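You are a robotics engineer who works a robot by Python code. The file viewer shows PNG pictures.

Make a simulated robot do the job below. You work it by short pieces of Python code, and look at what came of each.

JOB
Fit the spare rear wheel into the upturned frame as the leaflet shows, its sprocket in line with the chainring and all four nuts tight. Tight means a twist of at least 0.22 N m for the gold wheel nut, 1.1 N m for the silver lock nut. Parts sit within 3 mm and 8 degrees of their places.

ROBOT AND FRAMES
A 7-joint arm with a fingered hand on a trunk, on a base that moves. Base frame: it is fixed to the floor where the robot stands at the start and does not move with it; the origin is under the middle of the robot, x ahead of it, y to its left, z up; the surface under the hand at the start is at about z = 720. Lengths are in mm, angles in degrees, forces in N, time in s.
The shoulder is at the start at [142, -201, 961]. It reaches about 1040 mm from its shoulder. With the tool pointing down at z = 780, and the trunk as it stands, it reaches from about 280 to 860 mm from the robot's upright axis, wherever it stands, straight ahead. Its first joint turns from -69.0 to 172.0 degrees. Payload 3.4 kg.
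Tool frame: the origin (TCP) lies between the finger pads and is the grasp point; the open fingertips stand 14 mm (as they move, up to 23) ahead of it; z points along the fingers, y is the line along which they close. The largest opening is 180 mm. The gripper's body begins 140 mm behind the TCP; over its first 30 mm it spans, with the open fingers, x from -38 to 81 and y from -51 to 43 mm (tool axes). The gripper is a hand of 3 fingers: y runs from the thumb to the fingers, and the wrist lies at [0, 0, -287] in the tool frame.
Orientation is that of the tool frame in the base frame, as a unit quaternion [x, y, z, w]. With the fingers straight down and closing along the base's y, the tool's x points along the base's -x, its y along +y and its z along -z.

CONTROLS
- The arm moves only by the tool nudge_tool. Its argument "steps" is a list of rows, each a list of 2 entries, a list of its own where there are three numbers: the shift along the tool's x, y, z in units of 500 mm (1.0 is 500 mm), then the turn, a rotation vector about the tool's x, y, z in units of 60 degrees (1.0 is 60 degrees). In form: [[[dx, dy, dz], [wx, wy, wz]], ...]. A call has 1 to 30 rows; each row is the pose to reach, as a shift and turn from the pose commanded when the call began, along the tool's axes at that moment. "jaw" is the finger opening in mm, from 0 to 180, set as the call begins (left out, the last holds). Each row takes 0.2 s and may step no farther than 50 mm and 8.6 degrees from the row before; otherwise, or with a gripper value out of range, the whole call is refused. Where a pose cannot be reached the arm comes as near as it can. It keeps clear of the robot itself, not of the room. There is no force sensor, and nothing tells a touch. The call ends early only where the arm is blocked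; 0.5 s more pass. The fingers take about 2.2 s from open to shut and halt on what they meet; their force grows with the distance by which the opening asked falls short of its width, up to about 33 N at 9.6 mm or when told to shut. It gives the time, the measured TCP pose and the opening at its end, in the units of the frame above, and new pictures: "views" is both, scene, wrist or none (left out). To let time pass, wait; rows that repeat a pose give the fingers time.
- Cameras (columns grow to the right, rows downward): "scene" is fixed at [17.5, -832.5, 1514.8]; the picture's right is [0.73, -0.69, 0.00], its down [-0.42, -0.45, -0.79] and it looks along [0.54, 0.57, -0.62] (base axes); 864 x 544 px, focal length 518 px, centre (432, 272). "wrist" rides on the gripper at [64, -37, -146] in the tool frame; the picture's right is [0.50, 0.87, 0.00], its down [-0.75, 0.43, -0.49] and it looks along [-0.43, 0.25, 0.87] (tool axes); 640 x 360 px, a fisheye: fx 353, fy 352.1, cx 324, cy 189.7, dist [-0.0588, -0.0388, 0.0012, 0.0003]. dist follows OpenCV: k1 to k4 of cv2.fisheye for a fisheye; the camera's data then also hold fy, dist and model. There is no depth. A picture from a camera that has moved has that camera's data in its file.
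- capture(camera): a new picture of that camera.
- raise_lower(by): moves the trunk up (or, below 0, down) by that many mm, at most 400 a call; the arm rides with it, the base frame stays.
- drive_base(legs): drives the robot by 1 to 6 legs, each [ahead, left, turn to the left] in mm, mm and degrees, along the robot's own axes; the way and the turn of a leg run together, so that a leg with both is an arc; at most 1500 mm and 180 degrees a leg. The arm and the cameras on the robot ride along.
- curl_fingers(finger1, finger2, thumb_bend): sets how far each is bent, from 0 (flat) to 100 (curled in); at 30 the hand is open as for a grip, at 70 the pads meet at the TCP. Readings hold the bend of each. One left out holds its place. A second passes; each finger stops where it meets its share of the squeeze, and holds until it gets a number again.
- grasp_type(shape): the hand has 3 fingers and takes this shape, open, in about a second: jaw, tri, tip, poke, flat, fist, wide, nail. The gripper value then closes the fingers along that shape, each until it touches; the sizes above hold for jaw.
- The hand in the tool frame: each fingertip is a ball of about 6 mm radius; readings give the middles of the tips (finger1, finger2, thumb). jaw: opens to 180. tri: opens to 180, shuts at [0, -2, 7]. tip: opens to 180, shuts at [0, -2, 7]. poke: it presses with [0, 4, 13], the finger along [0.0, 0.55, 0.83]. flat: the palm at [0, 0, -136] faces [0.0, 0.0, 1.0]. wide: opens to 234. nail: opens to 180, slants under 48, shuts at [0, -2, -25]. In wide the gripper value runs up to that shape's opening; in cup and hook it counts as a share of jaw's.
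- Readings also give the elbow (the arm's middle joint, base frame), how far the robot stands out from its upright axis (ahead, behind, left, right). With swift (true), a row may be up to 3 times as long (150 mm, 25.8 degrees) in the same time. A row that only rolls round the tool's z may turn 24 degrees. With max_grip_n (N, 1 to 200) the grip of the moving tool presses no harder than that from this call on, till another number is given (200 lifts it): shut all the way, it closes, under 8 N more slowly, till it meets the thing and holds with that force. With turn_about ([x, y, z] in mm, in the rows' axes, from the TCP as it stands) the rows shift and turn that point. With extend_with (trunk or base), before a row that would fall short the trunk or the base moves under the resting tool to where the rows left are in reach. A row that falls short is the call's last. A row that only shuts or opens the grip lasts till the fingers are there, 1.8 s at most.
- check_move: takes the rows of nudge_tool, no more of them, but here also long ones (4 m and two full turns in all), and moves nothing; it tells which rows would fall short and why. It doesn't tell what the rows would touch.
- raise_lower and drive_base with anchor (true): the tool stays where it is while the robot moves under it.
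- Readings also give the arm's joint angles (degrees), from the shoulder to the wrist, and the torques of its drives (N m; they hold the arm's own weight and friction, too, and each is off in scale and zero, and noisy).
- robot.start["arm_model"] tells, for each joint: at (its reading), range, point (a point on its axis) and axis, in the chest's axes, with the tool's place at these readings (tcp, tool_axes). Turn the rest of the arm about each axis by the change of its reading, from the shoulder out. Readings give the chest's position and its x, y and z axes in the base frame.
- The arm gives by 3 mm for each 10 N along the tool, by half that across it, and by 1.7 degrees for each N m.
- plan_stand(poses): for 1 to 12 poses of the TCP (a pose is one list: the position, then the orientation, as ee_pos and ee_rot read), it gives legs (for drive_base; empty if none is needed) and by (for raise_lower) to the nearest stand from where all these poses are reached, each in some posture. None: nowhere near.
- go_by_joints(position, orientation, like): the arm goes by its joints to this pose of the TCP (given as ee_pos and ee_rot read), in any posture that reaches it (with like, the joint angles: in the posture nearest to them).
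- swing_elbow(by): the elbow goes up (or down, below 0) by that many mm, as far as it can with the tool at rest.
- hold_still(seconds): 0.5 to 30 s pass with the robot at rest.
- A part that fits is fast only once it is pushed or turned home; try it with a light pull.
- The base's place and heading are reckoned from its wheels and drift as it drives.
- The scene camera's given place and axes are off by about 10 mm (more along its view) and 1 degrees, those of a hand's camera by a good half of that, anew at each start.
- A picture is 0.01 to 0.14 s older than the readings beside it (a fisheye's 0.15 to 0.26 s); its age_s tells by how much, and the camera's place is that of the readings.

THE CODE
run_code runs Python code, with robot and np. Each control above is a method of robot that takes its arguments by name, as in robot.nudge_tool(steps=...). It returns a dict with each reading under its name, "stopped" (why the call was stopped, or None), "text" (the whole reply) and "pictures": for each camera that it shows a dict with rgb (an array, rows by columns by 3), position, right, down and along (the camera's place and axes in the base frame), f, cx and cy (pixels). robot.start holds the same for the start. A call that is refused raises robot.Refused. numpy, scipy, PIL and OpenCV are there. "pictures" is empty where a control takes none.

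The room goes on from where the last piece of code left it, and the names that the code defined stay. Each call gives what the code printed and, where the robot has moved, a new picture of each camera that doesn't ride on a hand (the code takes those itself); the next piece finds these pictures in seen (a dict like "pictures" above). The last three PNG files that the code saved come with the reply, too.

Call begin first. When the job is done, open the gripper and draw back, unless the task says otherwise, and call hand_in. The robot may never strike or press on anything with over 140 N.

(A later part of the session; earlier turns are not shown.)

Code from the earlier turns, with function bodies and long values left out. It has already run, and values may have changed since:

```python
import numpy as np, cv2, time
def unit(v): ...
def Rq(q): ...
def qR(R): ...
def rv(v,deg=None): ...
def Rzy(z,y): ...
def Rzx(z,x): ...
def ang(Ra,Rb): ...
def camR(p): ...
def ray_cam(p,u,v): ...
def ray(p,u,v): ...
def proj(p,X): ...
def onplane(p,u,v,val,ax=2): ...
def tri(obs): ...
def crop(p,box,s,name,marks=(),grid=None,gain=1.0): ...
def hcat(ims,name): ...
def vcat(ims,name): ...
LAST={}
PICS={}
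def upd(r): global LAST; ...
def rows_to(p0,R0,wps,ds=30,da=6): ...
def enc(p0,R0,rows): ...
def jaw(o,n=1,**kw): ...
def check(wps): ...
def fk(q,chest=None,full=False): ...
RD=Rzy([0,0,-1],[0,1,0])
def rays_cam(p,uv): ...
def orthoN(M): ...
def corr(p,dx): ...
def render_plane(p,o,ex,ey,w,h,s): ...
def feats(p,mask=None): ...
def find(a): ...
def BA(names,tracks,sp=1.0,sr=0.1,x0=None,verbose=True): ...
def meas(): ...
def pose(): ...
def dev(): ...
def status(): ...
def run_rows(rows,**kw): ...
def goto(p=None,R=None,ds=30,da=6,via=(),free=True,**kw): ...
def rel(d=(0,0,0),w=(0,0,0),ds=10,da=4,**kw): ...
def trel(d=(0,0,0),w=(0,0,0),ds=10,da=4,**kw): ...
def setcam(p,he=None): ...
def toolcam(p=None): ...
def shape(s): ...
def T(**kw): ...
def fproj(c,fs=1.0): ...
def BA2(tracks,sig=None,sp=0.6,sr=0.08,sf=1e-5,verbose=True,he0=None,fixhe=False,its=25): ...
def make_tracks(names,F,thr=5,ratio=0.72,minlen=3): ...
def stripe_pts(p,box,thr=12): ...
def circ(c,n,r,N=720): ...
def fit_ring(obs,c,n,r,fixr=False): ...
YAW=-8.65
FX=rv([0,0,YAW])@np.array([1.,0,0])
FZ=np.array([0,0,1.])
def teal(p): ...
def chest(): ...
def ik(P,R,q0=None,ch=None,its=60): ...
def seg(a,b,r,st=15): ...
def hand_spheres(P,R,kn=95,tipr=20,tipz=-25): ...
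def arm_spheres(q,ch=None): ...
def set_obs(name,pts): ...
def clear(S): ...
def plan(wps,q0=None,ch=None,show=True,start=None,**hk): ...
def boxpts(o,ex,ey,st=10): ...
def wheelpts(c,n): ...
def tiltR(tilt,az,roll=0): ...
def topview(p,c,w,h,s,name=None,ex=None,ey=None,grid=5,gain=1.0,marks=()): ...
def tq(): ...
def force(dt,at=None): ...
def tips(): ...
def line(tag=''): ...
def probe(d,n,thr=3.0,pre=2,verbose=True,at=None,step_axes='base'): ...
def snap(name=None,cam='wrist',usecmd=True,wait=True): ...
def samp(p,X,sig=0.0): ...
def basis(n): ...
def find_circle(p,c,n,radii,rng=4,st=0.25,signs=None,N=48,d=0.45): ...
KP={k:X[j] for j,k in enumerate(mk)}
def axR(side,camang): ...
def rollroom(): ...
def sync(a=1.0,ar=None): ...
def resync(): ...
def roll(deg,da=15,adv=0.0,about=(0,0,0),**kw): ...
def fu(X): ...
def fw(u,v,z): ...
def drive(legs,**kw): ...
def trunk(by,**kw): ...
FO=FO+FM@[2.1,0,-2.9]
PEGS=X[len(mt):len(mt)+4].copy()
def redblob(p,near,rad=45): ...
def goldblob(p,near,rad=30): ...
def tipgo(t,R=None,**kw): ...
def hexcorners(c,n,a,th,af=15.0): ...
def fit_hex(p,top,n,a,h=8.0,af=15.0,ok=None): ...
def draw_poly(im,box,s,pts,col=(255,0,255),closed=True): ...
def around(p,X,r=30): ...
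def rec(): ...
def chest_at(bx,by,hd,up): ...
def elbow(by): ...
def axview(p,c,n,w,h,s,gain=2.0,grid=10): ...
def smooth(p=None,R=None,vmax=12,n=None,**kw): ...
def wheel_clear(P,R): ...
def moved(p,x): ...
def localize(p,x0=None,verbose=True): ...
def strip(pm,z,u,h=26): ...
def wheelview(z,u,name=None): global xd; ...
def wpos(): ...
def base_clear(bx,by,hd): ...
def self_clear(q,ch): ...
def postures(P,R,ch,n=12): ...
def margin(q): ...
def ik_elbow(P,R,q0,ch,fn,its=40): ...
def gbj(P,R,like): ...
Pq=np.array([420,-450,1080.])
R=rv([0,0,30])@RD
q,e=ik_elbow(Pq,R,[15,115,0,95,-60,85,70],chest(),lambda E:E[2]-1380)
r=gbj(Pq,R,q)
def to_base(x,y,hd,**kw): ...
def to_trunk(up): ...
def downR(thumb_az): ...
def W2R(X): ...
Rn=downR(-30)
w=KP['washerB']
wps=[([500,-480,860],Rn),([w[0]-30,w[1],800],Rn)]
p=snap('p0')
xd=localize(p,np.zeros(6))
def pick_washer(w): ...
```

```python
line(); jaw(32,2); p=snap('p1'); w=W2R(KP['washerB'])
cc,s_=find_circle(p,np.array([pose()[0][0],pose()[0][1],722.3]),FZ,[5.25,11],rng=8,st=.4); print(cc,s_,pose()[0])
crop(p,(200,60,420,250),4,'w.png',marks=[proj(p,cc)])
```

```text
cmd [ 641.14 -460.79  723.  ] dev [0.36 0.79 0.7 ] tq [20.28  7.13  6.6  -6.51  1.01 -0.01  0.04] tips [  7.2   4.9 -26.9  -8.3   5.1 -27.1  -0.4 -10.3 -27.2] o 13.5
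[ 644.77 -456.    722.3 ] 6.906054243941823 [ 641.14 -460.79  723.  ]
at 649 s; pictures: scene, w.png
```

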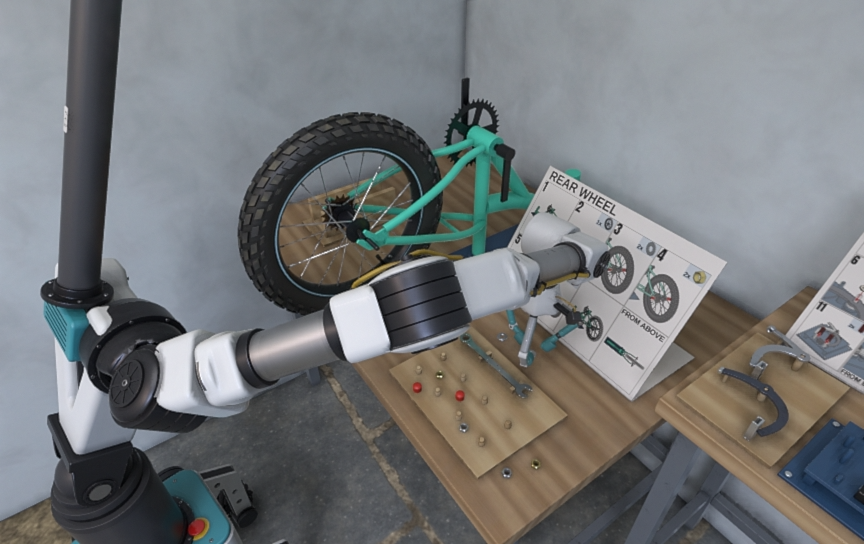

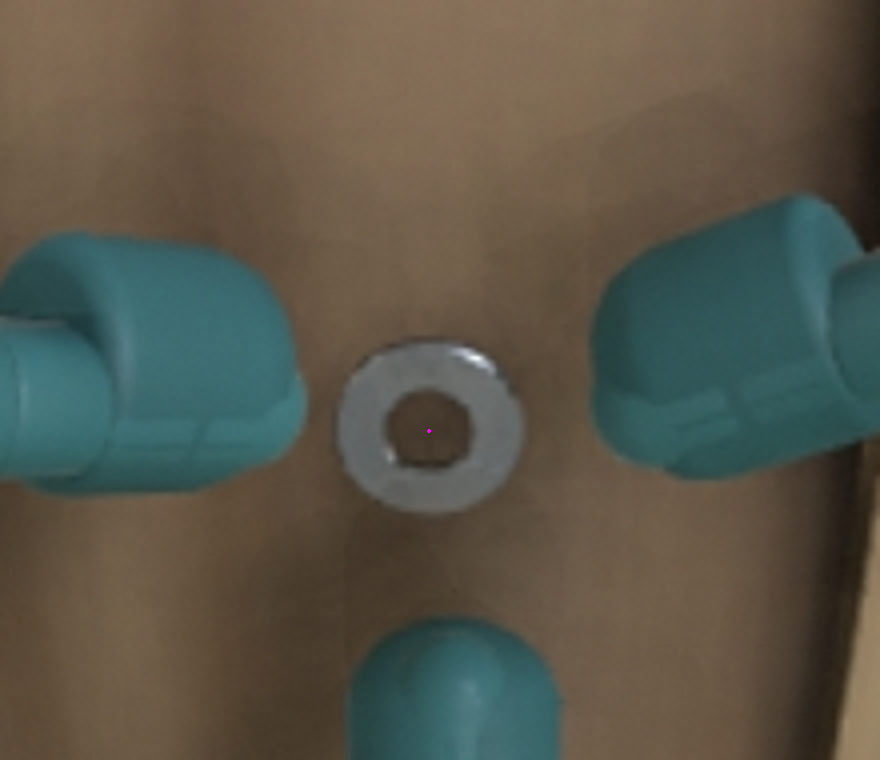

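```python
def pick_washer(w,ztop=722.3):
    goto([w[0],w[1],ztop+8],ds=12,free=False); p=snap()
    cc,s_=find_circle(p,np.array([w[0],w[1],ztop]),FZ,[5.25,11],rng=6); print('washer',cc,s_)
    if s_<5: crop(p,(0,0,640,360),1.5,'w.png'); return False
    cc=cc+(p['cp']-p['P'])*[1,1,0]
    goto([cc[0],cc[1],ztop-13.3],ds=6,free=False)
    p=snap(); cc,s_=find_circle(p,np.array([cc[0],cc[1],ztop]),FZ,[5.25,11],rng=4); d=(cc-p['P'])*[1,1,0]; print('off',d,s_)
    if s_<5: return False
    rel(d)
    if probe([0,0,-0.8],14,thr=2.0) is None: return False
    p=snap(); tc=toolcam(p)
    c2,s2=find_circle(tc,np.array([0,0,-20.3]),[0,0,1],[5.25,11],rng=4); print('in tool',c2,s2)
    a=crop(p,(240,110,390,250),3.5,None)
    if s2<5 or np.hypot(*c2[:2])>2.5: a.save('w.png'); return False
    jaw(0,1,max_grip_n=5); b=crop(snap(),(240,110,390,250),3.5,None); line(); rel([0,0,16],ds=8); upd(robot.hold_still(seconds=1.5)); line(); p=snap('held')
    hcat([a,b,crop(p,(240,110,390,250),3.5,None)],'w.png'); return LAST['opening']>15
print(pick_washer(cc))
```

```text
washer [ 644.95 -455.59  722.3 ] 7.720560828424869
off [-0.93  0.28  0.  ] 7.237927402862901
touch at [ 644.13 -455.63  701.  ] F [-0.2  -0.81  2.26] hist [-0.7, -0.1, -0.2, -0.9, -0.6, 0.9, 1.7, 2.3] dev [-0.23 -1.47  0.9 ]
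in tool [ -0.89  -0.31 -20.3 ] 7.420845067404607
 cmd [ 644.13 -455.63  701.  ] dev [-0.33  0.53 -0.  ] tq [19.69  6.95  5.82 -6.02  0.73 -0.17  0.08] tips [ 12.4   6.9 -25.6 -12.    7.5 -24.7   0.4 -13.1 -26.3] o 16.2
 cmd [ 644.13 -455.63  717.  ] dev [ 0.37  1.43 -0.6 ] tq [20.71  7.45  6.77 -6.52  1.04 -0.05  0.12] tips [ 11.2   6.9 -25.6 -12.4   6.  -24.6  -0.1 -14.2 -26. ] o 15.9
True
at 662 s; pictures: scene, w.png
```

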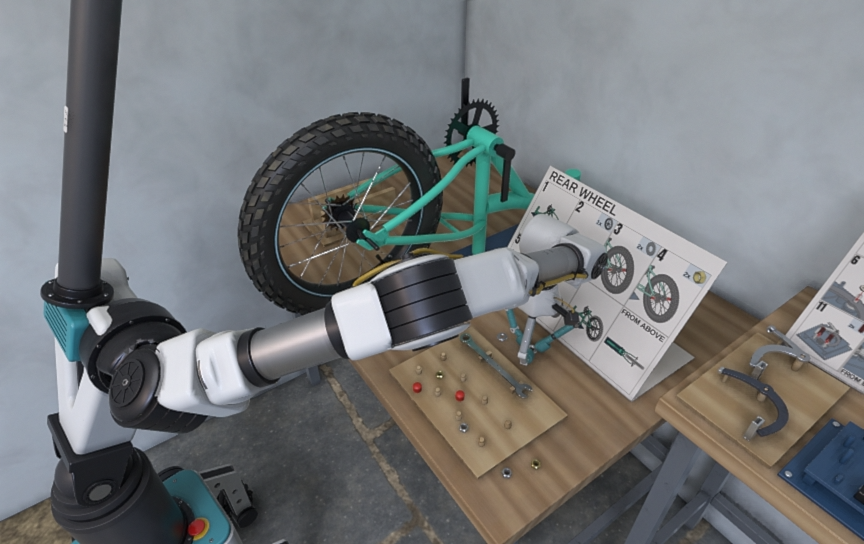

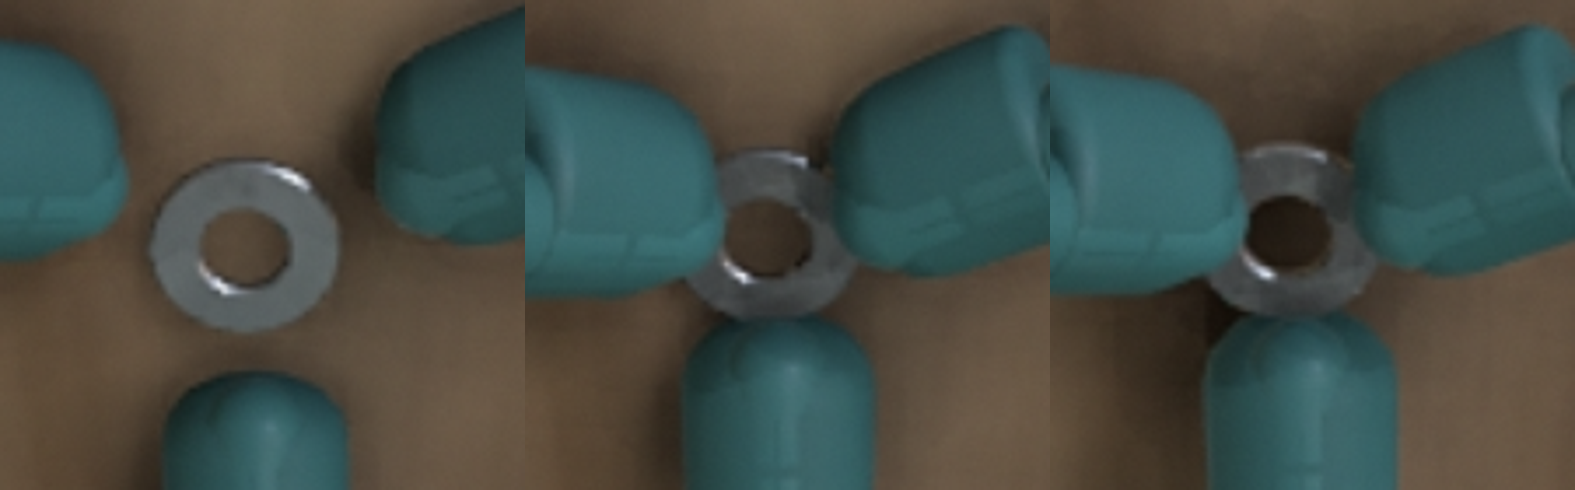

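```python
pg=W2R(PEGS[3]); pg[2]=742.3
def held_washer(p,z=-19.8):
    return find_circle(toolcam(p),np.array([0,0,z]),[0,0,1],[5.25,11],rng=3)
print(held_washer(PICS['held']))
goto([pg[0],pg[1],752],via=[(pose()[0]*[1,1,0]+[0,0,752],pose()[1])],ds=18,free=False); p=snap('p2'); line()
hw,s1=held_washer(p); cc,s2=find_circle(p,pg,FZ,[4.0],rng=4,signs=[1]); print(hw,s1,cc,s2,pg)
crop(p,(240,90,390,250),5,'w.png',marks=[proj(p,cc),proj(toolcam(),hw)])
```

```text
(array([  0.07,  -1.84, -19.8 ]), np.float64(5.926170393503387))
 cmd [ 473.63 -536.57  752.  ] dev [-2.13  0.27  0.  ] tq [11.39 16.88  8.8  -4.68  1.11  0.02  0.01] tips [ 11.2   6.9 -25.6 -12.    7.7 -25.2  -0.5 -12.4 -27.6] o 17.1
[ -0.    -1.93 -19.8 ] 5.556284991693743 [ 473.95 -537.67  742.3 ] 4.078058605496525 [ 473.63 -536.57  742.3 ]
at 666 s; pictures: scene, w.png
```

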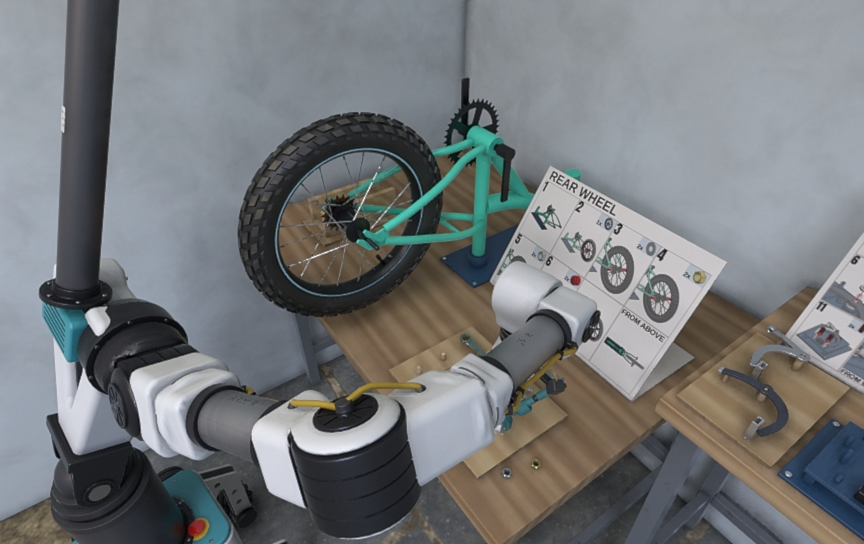

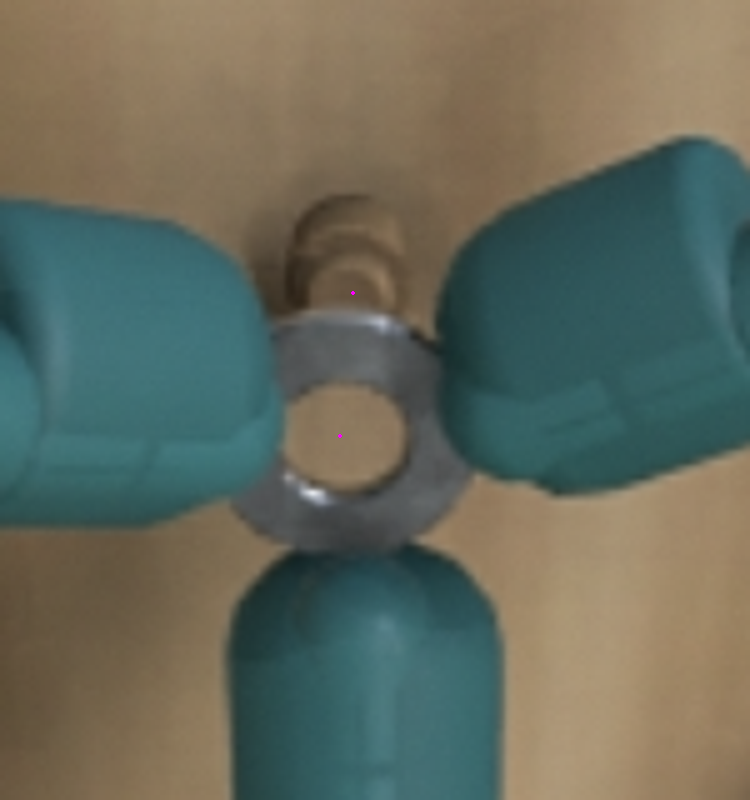

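```python
rel([0,0,14],ds=8); p=snap('p3'); hw,s1=held_washer(p); cc,s2=find_circle(p,pg,FZ,[4.0],rng=4,signs=[1]); print(hw,s1,cc,s2)
a=crop(p,(260,100,370,230),5,None,marks=[proj(p,cc),proj(toolcam(),hw)])
d=cc-(p['P']+p['R']@hw); print(d)
rel(d+[0,0,4.5],ds=8); p=snap('p4'); hw,s1=held_washer(p); line()
hcat([a,crop(p,(260,120,370,250),5,None,marks=[proj(p,cc),proj(toolcam(),hw)])],'w.png')
```

```text
[ -0.1   -2.04 -19.8 ] 6.068111144602652 [ 473.26 -537.67  742.3 ] 4.500507078560882
[ -1.87   0.68 -43.81]
 cmd [ 471.77 -535.89  726.69] dev [ 1.13 -0.71 -0.09] tq [12.22 15.92  8.97 -3.88  1.09 -0.05  0.05] tips [ 11.2   6.9 -25.6 -11.4   6.7 -25.1   0.7 -14.1 -26.2] o 16.3
at 669 s; pictures: scene, w.png
```

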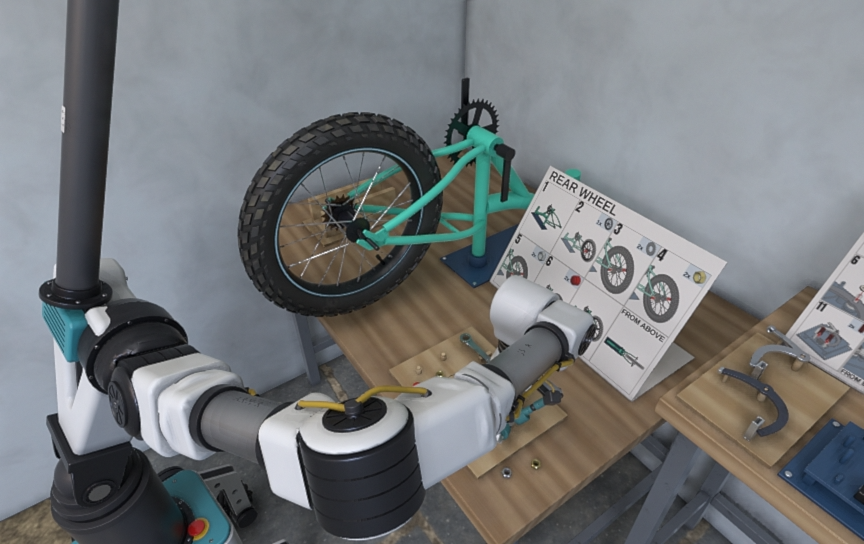

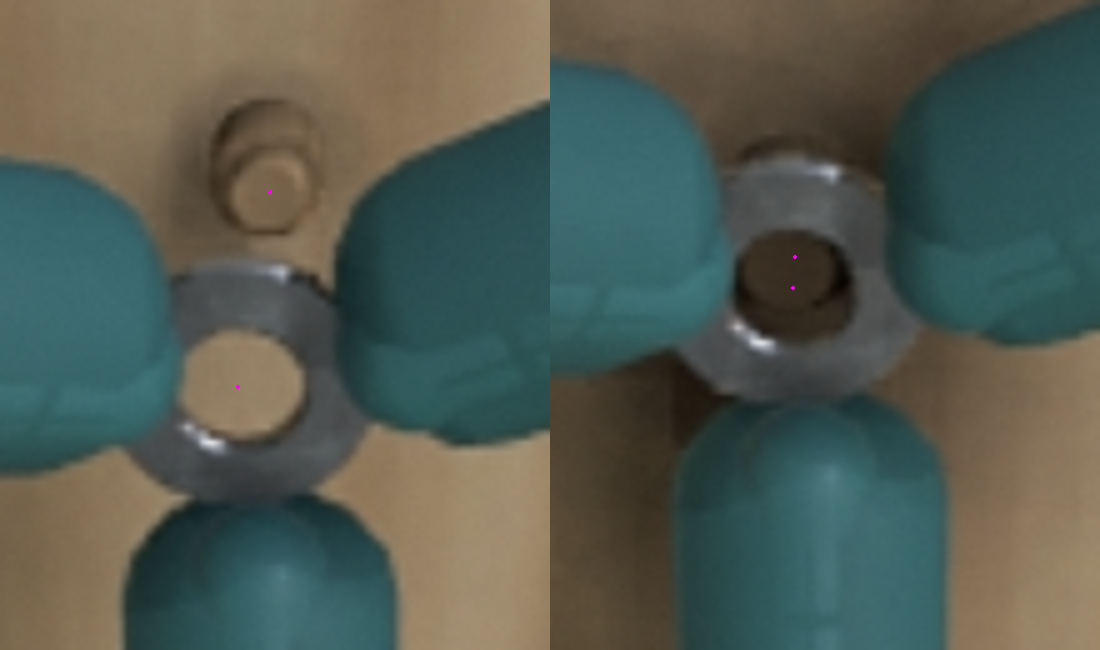

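```python
t0=tq(); rel([0,0,-7.5],ds=2.5); print(force(tq()-t0)); a=crop(snap(),(260,120,370,250),5,None)
jaw(34,2); rel([0,0,25],ds=8); p=snap('p5')
hcat([a,crop(p,(260,90,370,220),5,None)],'w.png')
```

```text
[ 0.26 -0.79  2.35]
at 674 s; pictures: scene, w.png
```

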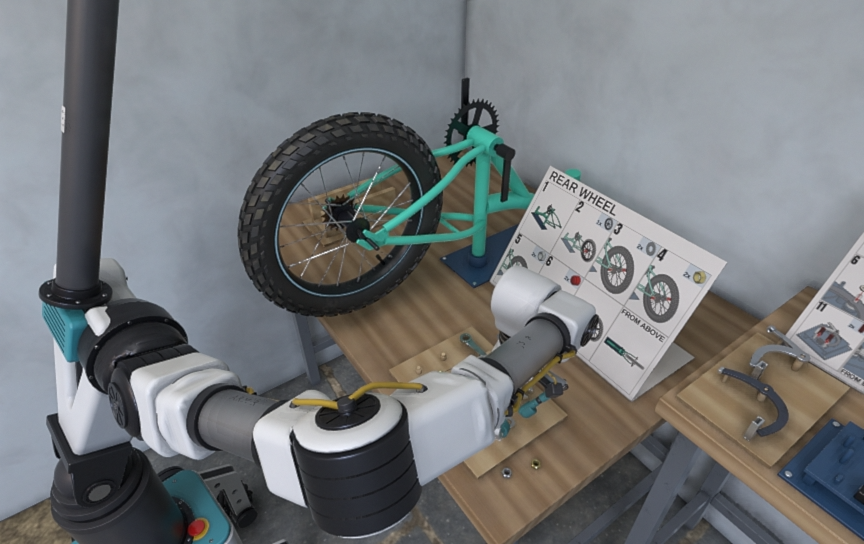

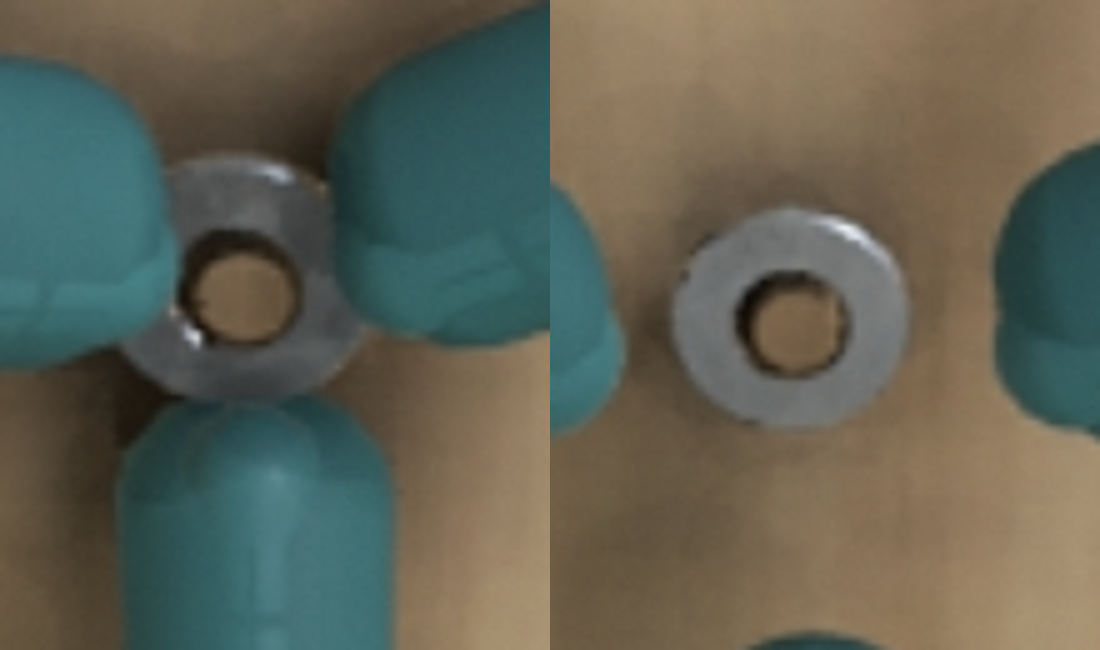

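```python
def washer_height(p,c,zs):
    out=[(find_circle(p,onplane(p,*proj(p,c),z),FZ,[5.25,11],rng=1.5),z) for z in zs]; return [(round(z,1),round(o[1],2)) for o,z in out]
cw,_=find_circle(p,np.array([cc[0],cc[1],741]),FZ,[5.25,11],rng=3); print(cw,washer_height(p,cw,np.arange(733,748,1.5)))
WP1=cw.copy(); PG1=cc.copy()
Rn=downR(-25); w=W2R(KP['washerA'])
wps=[([560,-470,775],Rn),([w[0],w[1],760],Rn)]; plan(wps+[([w[0],w[1],702],Rn)],kn=95,tipz=-25,tipr=22)
goto(*wps[-1],via=wps[:-1],ds=22,jaw=32); ok=pick_washer(w); print(ok)
```

```text
[ 474.16 -536.7   741.  ] [(np.float64(733.0), np.float64(7.08)), (np.float64(734.5), np.float64(7.29)), (np.float64(736.0), np.float64(7.46)), (np.float64(737.5), np.float64(7.62)), (np.float64(739.0), np.float64(7.68)), (np.float64(740.5), np.float64(7.76)), (np.float64(742.0), np.float64(7.8)), (np.float64(743.5), np.float64(7.84)), (np.float64(745.0), np.float64(7.81)), (np.float64(746.5), np.float64(7.69))]
ikerr 0.0 q [-31. 143.  26.  72. -48.  66.  44.] {'palm': (101, 'leaflet'), 'cam': (112, 'table'), 'fing': (0, 'table'), 'upper': (192, 'wheel'), 'elbow': (243, 'wheel'), 'fore': (114, 'frame'), 'wrist': (67, 'frame')}
washer [ 640.6  -383.88  722.3 ] 7.713921611267349
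off [ 0.29 -0.66  0.  ] 7.2799409798587185
touch at [ 640.71 -384.08  699.4 ] F [-0.19 -0.23  3.43] hist [0.1, -0.3, -0.2, 0.1, -0.9, -0.3, -0.4, 0.5, 1.9, 3.4] dev [0.89 1.48 3.2 ]
in tool [  1.15   0.64 -20.3 ] 7.625544773359347
 cmd [ 640.71 -384.08  699.4 ] dev [0.89 1.48 2.8 ] tq [19.69  4.84  6.41 -4.99  0.68 -0.16  0.07] tips [ 11.8   6.7 -25.  -12.5   7.9 -24.5  -0.3 -13.3 -26.4] o 16.7
 cmd [ 640.71 -384.08  715.4 ] dev [-0.11  0.28  0.8 ] tq [21.    5.98  7.7  -5.63  1.05 -0.03  0.12] tips [ 12.    6.  -25.2 -12.5   7.9 -24.5   0.7 -14.  -27. ] o 16.1
True
at 691 s; pictures: scene, w.png
```

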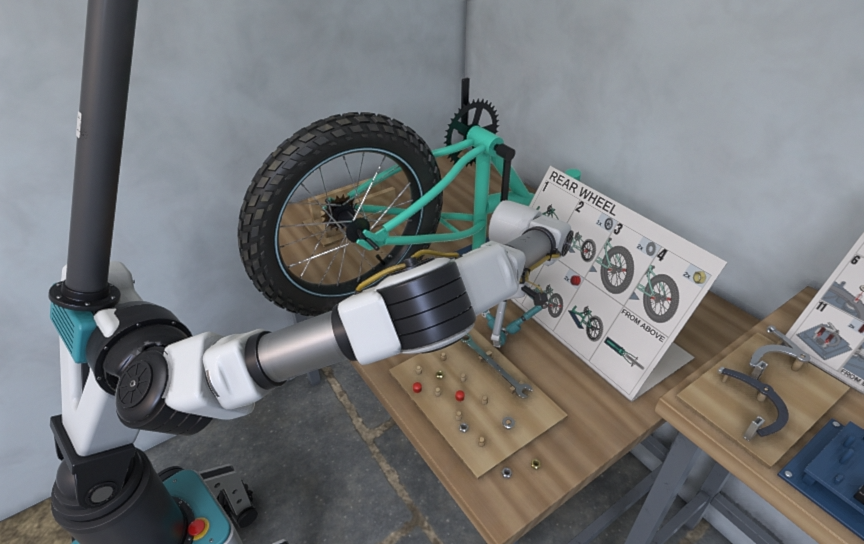

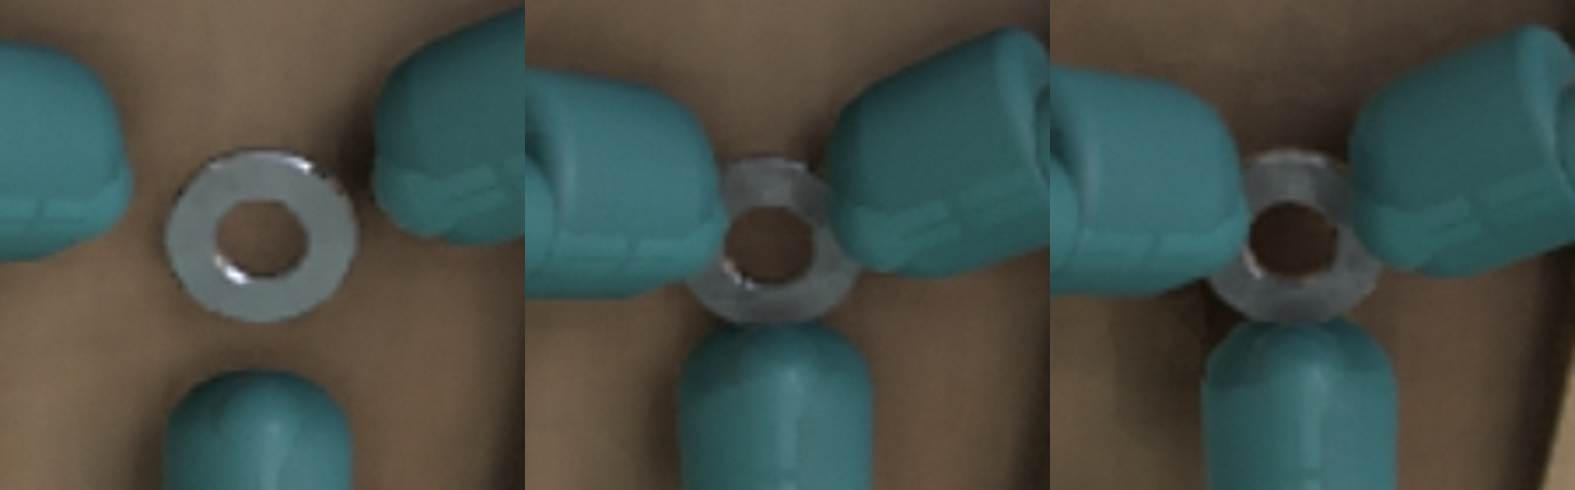

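```python
import inspect
names=[k for k,v in list(globals().items()) if callable(v) and getattr(v,'__module__',None) in (None,'__main__') and not k.startswith('_')]
print(names)
print(PEGS, WP1, KP)
print(status())
```

```text
['unit', 'Rq', 'qR', 'rv', 'Rzy', 'Rzx', 'ang', 'camR', 'ray_cam', 'ray', 'proj', 'onplane', 'tri', 'crop', 'hcat', 'vcat', 'upd', 'pose', 'status', 'rows_to', 'enc', 'run_rows', 'goto', 'rel', 'jaw', 'check', 'snap', 'fk', 'rays_cam', 'orthoN', 'corr', 'render_plane', 'feats', 'find', 'BA', 'meas', 'sync', 'dev', 'trel', 'setcam', 'toolcam', 'shape', 'T', 'fproj', 'BA2', 'make_tracks', 'stripe_pts', 'circ', 'fit_ring', 'teal', 'chest', 'ik', 'seg', 'hand_spheres', 'arm_spheres', 'set_obs', 'clear', 'plan', 'boxpts', 'wheelpts', 'tiltR', 'topview', 'tq', 'force', 'tips', 'line', 'probe', 'samp', 'basis', 'find_circle', 'axR', 'rollroom', 'resync', 'roll', 'fu', 'fw', 'drive', 'trunk', 'redblob', 'goldblob', 'tipgo', 'hexcorners', 'fit_hex', 'draw_poly', 'around', 'rec', 'chest_at', 'elbow', 'axview', 'smooth', 'wheel_clear', 'moved', 'localize', 'strip', 'wheelview', 'wpos', 'base_clear', 'self_clear', 'postures', 'margin', 'ik_elbow', 'gbj', 'to_base', 'to_trunk', 'downR', 'W2R', 'pick_washer', 'held_washer', 'washer_height']
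[[ 507.81 -343.56  742.61]
 [ 498.2  -407.97  742.93]
 [ 488.23 -472.1   742.87]
 [ 478.23 -536.29  742.72]] [ 474.16 -536.7   741.  ] {'washerA': array([ 644.01, -382.76,  722.3 ]), 'goldA': array([ 470.58, -370.18,  735.  ]), 'capA': array([ 462.37, -433.88,  735.  ]), 'capB': array([ 418.01, -364.47,  735.43]), 'silvA': array([ 418.25, -486.12,  734.7 ]), 'goldB': array([ 458.01, -614.61,  726.49]), 'silvB': array([ 410.7 , -591.69,  726.94]), 'washerB': array([ 646.32, -459.51,  722.3 ]), 'Rlo': array([ 438.37, -192.06,  977.87]), 'Rup': array([ 453.57, -194.57,  993.53]), 'Llo': array([460.  , -51.72, 977.74]), 'Lup': array([474.79, -54.25, 993.64]), 'scr1': array([ 726.44, -226.83,  727.71]), 'scr2': array([ 743.58, -106.91,  728.96]), 'ring': array([ 571.4 , -344.85,  743.9 ]), 'goldBtop': array([ 458.3 , -614.79,  727.91]), 'silvBtop': array([ 411.05, -591.71,  728.71]), 'silvAtop': array([ 419.34, -486.06,  734.92]), 'peg': array([ 429.83, -463.08,  742.75]), 'bc1': array([ 369.45, -564.25,  727.54]), 'bc2': array([ 616.15, -320.99,  729.11]), 'bc3': array([ 410.23, -288.92,  727.35])}
t 690.8 pos [ 640.6 -383.8  716.1] z [ 0.    0.01 -1.  ] y [-0.84  0.55  0.  ] dev [-0.11  0.28  0.7 ] [ 0.21 -0.15  0.23] open 16.1 q [-28.7, 138.7, 33.9, 73.7, -54.6, 71.2, 46.8] elbow [310.5, -498.0, 1104.0]
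None
at 691 s; pictures: none, as the robot has not moved
```

```python
import dis
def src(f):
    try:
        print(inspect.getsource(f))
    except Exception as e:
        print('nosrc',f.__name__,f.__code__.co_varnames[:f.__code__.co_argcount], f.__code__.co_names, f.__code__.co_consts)
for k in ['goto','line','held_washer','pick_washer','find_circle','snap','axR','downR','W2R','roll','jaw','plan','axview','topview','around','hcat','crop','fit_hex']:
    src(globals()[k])
p=snap('w.png')
print(held_washer(p))
```

```text
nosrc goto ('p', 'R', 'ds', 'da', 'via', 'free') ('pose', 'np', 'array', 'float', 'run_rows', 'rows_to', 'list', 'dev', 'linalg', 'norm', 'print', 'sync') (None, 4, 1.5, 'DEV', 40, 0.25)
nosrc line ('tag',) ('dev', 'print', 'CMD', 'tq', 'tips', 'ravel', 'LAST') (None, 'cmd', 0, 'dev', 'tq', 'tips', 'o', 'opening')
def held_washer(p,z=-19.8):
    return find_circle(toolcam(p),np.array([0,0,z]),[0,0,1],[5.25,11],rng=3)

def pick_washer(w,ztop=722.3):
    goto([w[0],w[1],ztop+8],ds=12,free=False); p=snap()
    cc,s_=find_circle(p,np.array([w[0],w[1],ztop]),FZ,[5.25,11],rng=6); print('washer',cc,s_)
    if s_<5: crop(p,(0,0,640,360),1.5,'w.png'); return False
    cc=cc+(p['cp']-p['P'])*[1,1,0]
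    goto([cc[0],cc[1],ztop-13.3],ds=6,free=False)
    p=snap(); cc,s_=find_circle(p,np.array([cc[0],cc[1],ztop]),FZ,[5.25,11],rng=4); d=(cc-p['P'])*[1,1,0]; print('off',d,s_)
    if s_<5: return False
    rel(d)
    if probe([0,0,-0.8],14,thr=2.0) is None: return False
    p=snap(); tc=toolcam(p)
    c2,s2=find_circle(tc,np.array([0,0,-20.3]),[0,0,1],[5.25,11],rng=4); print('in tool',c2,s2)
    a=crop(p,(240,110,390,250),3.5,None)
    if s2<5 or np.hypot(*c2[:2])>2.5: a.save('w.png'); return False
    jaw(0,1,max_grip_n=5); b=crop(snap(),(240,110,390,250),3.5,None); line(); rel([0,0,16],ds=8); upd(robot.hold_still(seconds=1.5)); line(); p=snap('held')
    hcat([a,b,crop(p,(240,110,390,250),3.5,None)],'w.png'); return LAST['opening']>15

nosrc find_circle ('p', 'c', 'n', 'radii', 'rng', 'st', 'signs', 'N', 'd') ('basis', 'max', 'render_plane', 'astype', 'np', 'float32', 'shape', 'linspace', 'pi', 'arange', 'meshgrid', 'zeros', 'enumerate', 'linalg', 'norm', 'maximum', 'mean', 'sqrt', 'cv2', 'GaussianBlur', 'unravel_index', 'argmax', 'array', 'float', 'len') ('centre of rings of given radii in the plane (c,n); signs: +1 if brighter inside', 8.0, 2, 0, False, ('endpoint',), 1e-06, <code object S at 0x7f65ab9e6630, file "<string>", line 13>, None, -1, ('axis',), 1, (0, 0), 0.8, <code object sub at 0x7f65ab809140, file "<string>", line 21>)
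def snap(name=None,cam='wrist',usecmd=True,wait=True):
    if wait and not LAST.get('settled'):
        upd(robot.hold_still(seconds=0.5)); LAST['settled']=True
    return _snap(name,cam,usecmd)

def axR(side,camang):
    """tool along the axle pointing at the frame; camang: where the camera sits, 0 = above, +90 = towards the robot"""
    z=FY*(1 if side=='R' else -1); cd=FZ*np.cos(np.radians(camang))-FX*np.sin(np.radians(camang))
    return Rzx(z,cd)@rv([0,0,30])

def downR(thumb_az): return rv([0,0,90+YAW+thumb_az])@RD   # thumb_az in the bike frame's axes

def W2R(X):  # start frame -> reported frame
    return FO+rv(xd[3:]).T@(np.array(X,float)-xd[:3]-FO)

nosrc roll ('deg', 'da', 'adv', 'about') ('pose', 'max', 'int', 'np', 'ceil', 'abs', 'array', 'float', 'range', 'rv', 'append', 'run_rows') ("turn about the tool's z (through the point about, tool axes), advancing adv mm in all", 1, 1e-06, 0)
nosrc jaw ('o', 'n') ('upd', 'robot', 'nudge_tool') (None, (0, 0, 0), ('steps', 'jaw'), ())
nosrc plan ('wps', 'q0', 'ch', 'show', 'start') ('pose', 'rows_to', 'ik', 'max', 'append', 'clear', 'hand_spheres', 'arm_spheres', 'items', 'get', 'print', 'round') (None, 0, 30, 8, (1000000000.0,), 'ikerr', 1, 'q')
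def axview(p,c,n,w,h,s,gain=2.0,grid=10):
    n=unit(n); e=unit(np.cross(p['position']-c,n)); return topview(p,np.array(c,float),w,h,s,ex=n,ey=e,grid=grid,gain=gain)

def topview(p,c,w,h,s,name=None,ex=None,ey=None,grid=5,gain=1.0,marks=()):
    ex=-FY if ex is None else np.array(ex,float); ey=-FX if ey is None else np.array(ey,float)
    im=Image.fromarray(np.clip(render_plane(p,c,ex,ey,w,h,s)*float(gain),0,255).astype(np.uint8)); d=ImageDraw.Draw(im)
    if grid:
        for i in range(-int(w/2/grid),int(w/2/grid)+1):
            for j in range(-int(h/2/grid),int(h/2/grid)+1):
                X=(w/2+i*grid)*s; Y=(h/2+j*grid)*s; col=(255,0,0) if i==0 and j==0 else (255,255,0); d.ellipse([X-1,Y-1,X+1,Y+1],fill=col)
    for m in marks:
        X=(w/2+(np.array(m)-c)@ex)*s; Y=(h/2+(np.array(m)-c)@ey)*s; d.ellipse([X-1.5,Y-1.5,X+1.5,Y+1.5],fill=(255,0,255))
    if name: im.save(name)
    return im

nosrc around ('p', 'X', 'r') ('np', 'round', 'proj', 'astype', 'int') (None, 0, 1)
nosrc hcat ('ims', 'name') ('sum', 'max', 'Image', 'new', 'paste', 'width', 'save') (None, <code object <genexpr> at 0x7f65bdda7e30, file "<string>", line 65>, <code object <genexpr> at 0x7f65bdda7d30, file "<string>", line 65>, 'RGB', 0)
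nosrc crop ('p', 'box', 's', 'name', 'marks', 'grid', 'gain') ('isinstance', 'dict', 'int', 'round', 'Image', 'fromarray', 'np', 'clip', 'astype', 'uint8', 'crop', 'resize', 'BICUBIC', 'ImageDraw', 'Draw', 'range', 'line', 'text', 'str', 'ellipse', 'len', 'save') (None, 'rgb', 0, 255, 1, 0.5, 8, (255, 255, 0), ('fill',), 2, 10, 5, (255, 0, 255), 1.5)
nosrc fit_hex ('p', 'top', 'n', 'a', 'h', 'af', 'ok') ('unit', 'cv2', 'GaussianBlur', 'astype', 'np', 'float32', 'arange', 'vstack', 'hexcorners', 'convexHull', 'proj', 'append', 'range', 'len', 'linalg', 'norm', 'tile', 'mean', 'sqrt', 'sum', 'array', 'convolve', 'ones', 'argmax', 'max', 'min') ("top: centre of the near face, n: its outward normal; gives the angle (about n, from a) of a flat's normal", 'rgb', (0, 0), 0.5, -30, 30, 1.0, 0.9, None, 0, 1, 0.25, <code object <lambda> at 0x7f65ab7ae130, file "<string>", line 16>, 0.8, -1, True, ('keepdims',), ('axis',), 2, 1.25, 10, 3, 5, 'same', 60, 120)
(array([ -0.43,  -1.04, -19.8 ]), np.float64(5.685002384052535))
at 691 s; pictures: none, as the robot has not moved
```

View /tmp/w.png

```text
The path /tmp/w.png does not exist. Please provide a valid path.
```

```python
crop(p,(0,0,640,360),1.5,'w.png')
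pg=lambda z=742.3,i=3: None
P2=W2R(PEGS[3])-FX*65
print(P2, fu(P2))
R0=pose()[1]
P0=pose()[0]
print(plan([(np.array([P0[0],P0[1],752]),R0),(np.array([560,-470,756]),R0),(np.array([P2[0]+10,P2[1]-30,770]),R0),(np.array([P2[0],P2[1],766]),R0)],tipz=-25))
import os; print(os.getcwd())
```

```text
[ 409.37 -526.79  742.6 ] [  -0.09 -406.31 -227.  ]
ikerr 0.3 q [ 23.  91.  17. 103. -86. 104.  48.] {'palm': (115, 'leaflet'), 'cam': (126, 'leaflet'), 'fing': (29, 'leaflet'), 'upper': (191, 'wheel'), 'elbow': (233, 'table'), 'fore': (115, 'frame'), 'wrist': (69, 'frame')}
[ 23.31  90.75  17.16 103.22 -85.66 104.16  47.6 ]
/workdir/runs/start0
at 691 s; pictures: w.png
```

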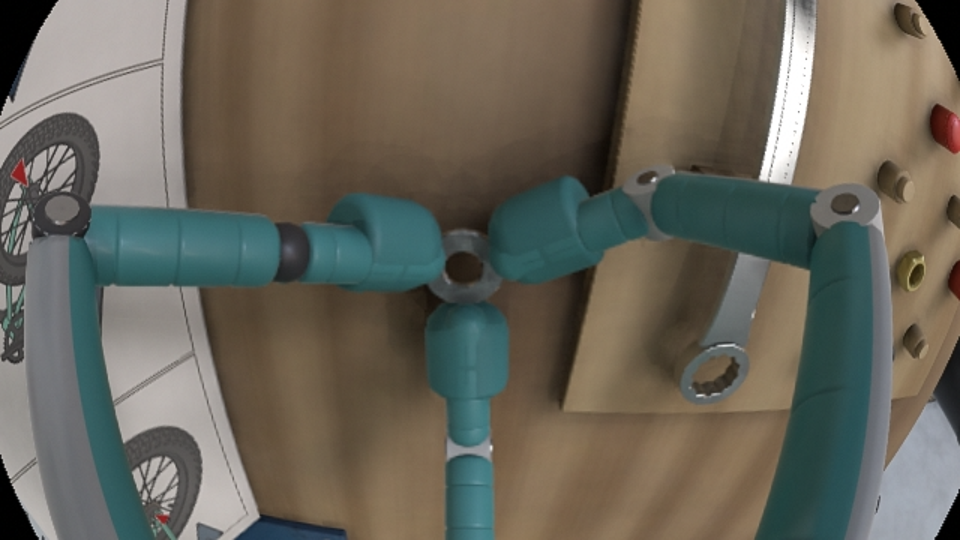

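```python
goto([P0[0],P0[1],750],ds=8,free=False); line()
smooth(np.array([P2[0]+0.5,P2[1],760]),R0,vmax=12); line()
p=snap(); print(held_washer(p)); crop(p,(0,0,640,360),1.5,'w.png')
print(find_circle(p,np.array([P2[0],P2[1],742.3]),FZ,[4.0],signs=[1],rng=6))
```

```text
cmd [ 640.71 -384.08  750.  ] dev [-0.21  1.08  0.  ] tq [20.37  7.19  7.77 -5.78  1.13  0.01  0.05] tips [ 11.7   7.2 -24.9 -12.5   7.9 -24.5  -0.7 -13.  -26.3] o 16.5
 cmd [ 409.87 -526.79  760.  ] dev [-0.37  0.69  0.3 ] tq [ 9.48 18.03  9.53 -1.71  0.97  0.02  0.03] tips [ 11.4   6.5 -24.9 -11.7   5.5 -24.8   0.1 -14.1 -26.2] o 16.6
(array([ -0.76,  -1.12, -19.8 ]), np.float64(5.502570823492024))
(array([ 414.05, -528.51,  742.3 ]), np.float64(4.747732753142963))
at 699 s; pictures: scene, w.png
```

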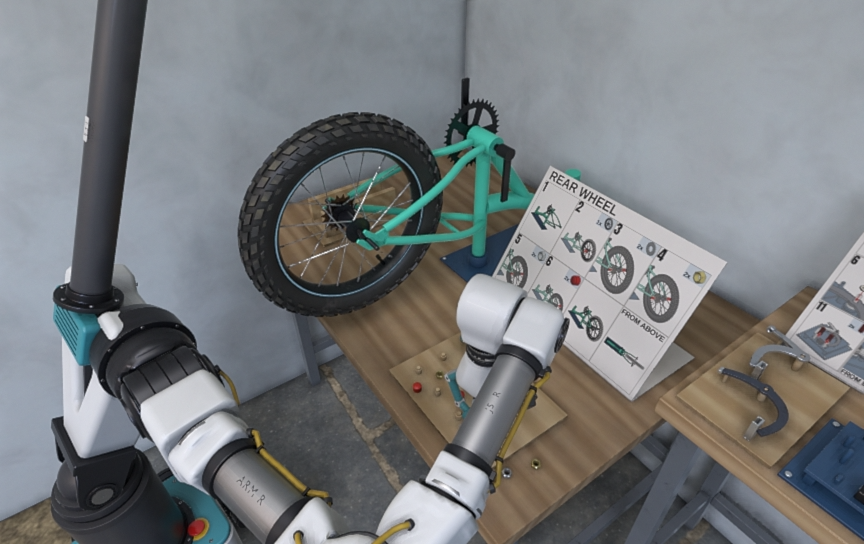

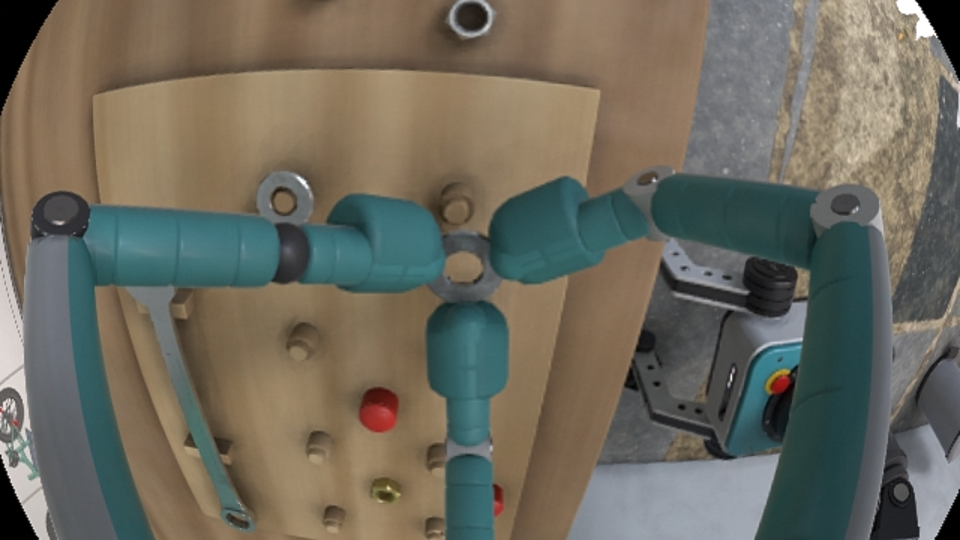

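```python
pk,s_=find_circle(p,np.array([414,-528.5,742.3]),FZ,[4.0],signs=[1],rng=3); print(pk,s_, fu(pk))
wb,s2=find_circle(p,np.array([WP1[0],WP1[1],741.5]),FZ,[5.25,11],rng=5); print(wb,s2,fu(wb))
a=topview(p,pk,30,30,14,grid=0,marks=[pk+4*np.array([np.cos(t),np.sin(t),0]) for t in np.linspace(0,6.28,12)],gain=1.3)
b=topview(p,wb,30,30,14,grid=0,marks=[wb+r*np.array([np.cos(t),np.sin(t),0]) for t in np.linspace(0,6.28,12) for r in (5.25,11)],gain=1.3)
hcat([a,b],'w.png')
print(p['cp'],p['P'])
```

```text
[ 414.06 -528.54  742.3 ] 4.757239267867195 [   4.8  -407.33 -227.3 ]
[ 473.49 -537.62  741.5 ] 7.292214679369119 [  64.92 -407.38 -228.1 ]
[ 409.87 -526.79  760.  ] [ 409.64 -526.63  759.69]
at 699 s; pictures: w.png
```

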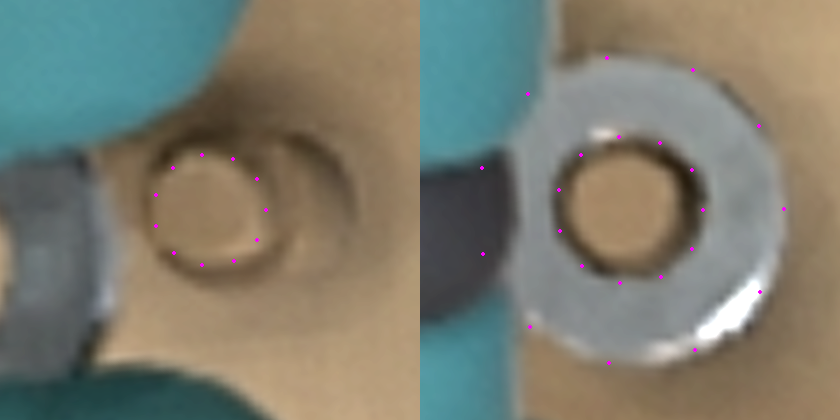

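```python
hw,_=held_washer(p); 
tgt=np.array([pk[0],pk[1],742.3+4.5])-R0@hw
print(tgt)
smooth(tgt+[0,0,10],R0,vmax=8); p=snap()
hw,s_=held_washer(p); print(hw,s_)
tgt=np.array([pk[0],pk[1],742.3+4.5])-R0@hw
goto(tgt,R0,ds=4,free=False); p=snap(); line()
hw,s_=held_washer(p); print(hw,s_)
pk2,s_=find_circle(p,pk,FZ,[4.0],signs=[1],rng=2); print(pk2,s_)
cw=pose()[0]+R0@hw
crop(p,(260,130,360,230),7,'w.png',marks=[proj(p,pk),proj(p,cw)])
```

```text
[ 412.72 -528.5   727.  ]
[ -0.34  -0.93 -19.8 ] 5.105715480291479
 cmd [ 413.11 -528.25  727.  ] dev [ 1.19 -0.05  1.5 ] tq [ 8.7  18.08  9.29 -0.68  1.07 -0.02  0.06] tips [ 11.4   6.5 -24.9 -11.7   5.5 -24.8   0.1 -14.1 -26.2] o 16.6
[ -0.46  -0.99 -19.8 ] 5.949781165604241
[ 415.08 -529.47  742.3 ] 2.1361182329325725
at 703 s; pictures: scene, w.png
```

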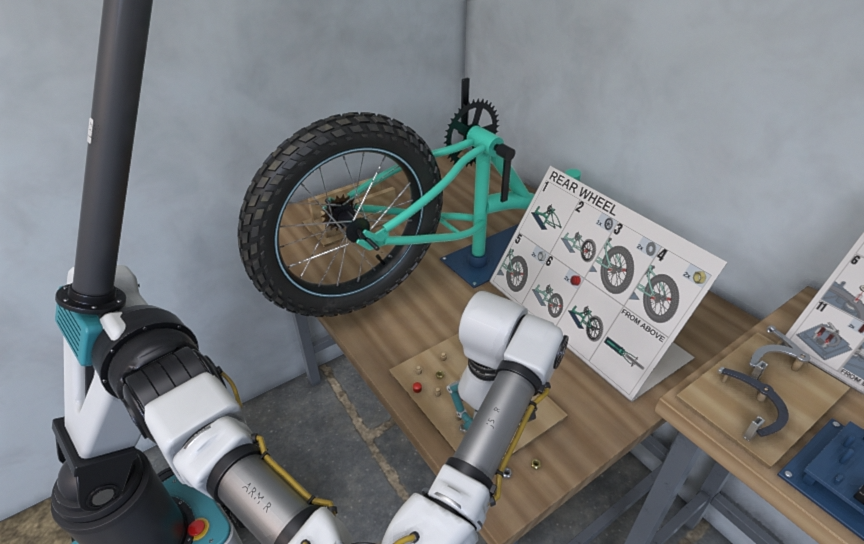

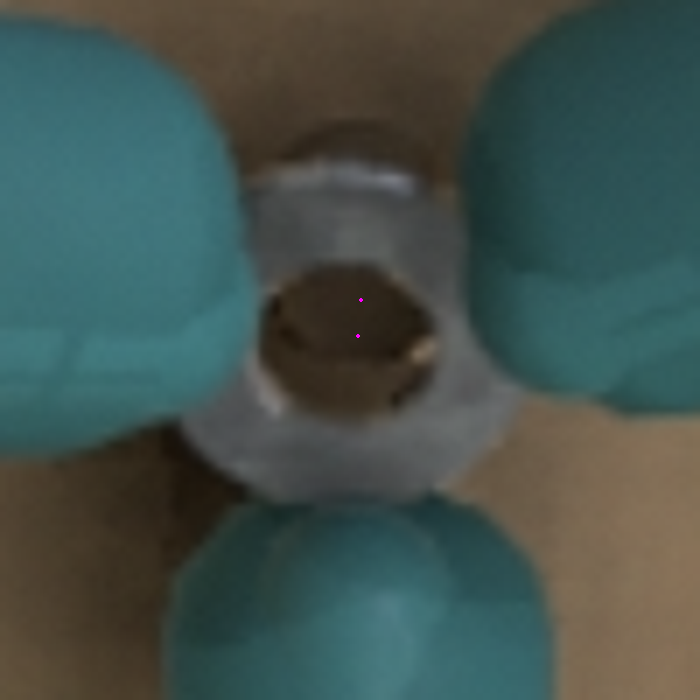

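```python
rel([0,0,-7.5],ds=2.5); line(); a=crop(snap(),(260,130,360,230),4,None)
jaw(34); line(); rel([0,0,30],ds=8); p=snap()
wa,s2=find_circle(p,np.array([pk[0],pk[1],741.5]),FZ,[5.25,11],rng=4); print(wa,s2)
hcat([a,crop(p,(240,90,380,230),3,None,gain=1.3)],'w.png')
```

```text
cmd [ 413.11 -528.25  719.5 ] dev [0.19 0.15 1.1 ] tq [ 9.03 18.79  9.2  -1.15  0.81 -0.18  0.07] tips [ 11.3   7.4 -24.7 -11.7   5.5 -24.8   0.1 -14.1 -26.2] o 16.6
 cmd [ 413.11 -528.25  719.5 ] dev [0.89 1.55 0.1 ] tq [ 9.18 18.28  9.43 -0.4   1.06 -0.02  0.06] tips [ 19.7  10.2 -24.  -19.6  10.8 -25.3  -0.4 -22.1 -25.2] o 33.2
[ 413.84 -528.96  741.5 ] 8.31758082522888
at 707 s; pictures: scene, w.png
```

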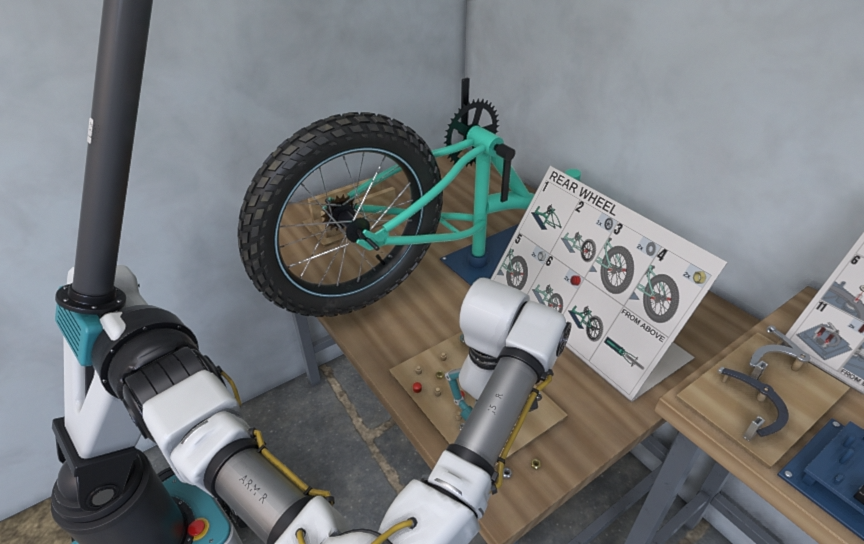

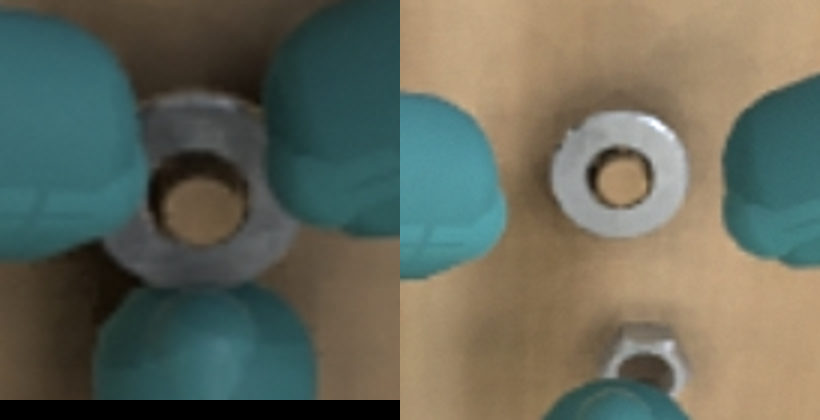

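```python
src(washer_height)
WA=wa.copy(); p_a=p
rel([0,0,40],ds=15); shape('jaw'); jaw(40); line()
p_b=snap()
crop(p_b,(0,0,640,360),1.5,'w.png')
print(find_circle(p_b,WA,FZ,[5.25,11],rng=4))
print(find_circle(p_b,wb,FZ,[5.25,11],rng=4))
```

```text
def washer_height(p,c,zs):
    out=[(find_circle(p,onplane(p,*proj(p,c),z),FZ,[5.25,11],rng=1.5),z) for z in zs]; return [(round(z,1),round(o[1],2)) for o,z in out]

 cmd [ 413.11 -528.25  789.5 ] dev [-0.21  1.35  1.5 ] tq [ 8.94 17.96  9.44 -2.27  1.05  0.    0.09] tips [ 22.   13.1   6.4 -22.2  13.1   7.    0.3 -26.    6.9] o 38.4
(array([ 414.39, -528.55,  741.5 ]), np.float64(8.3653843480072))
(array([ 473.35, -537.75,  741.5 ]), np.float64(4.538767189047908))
at 712 s; pictures: scene, w.png
```

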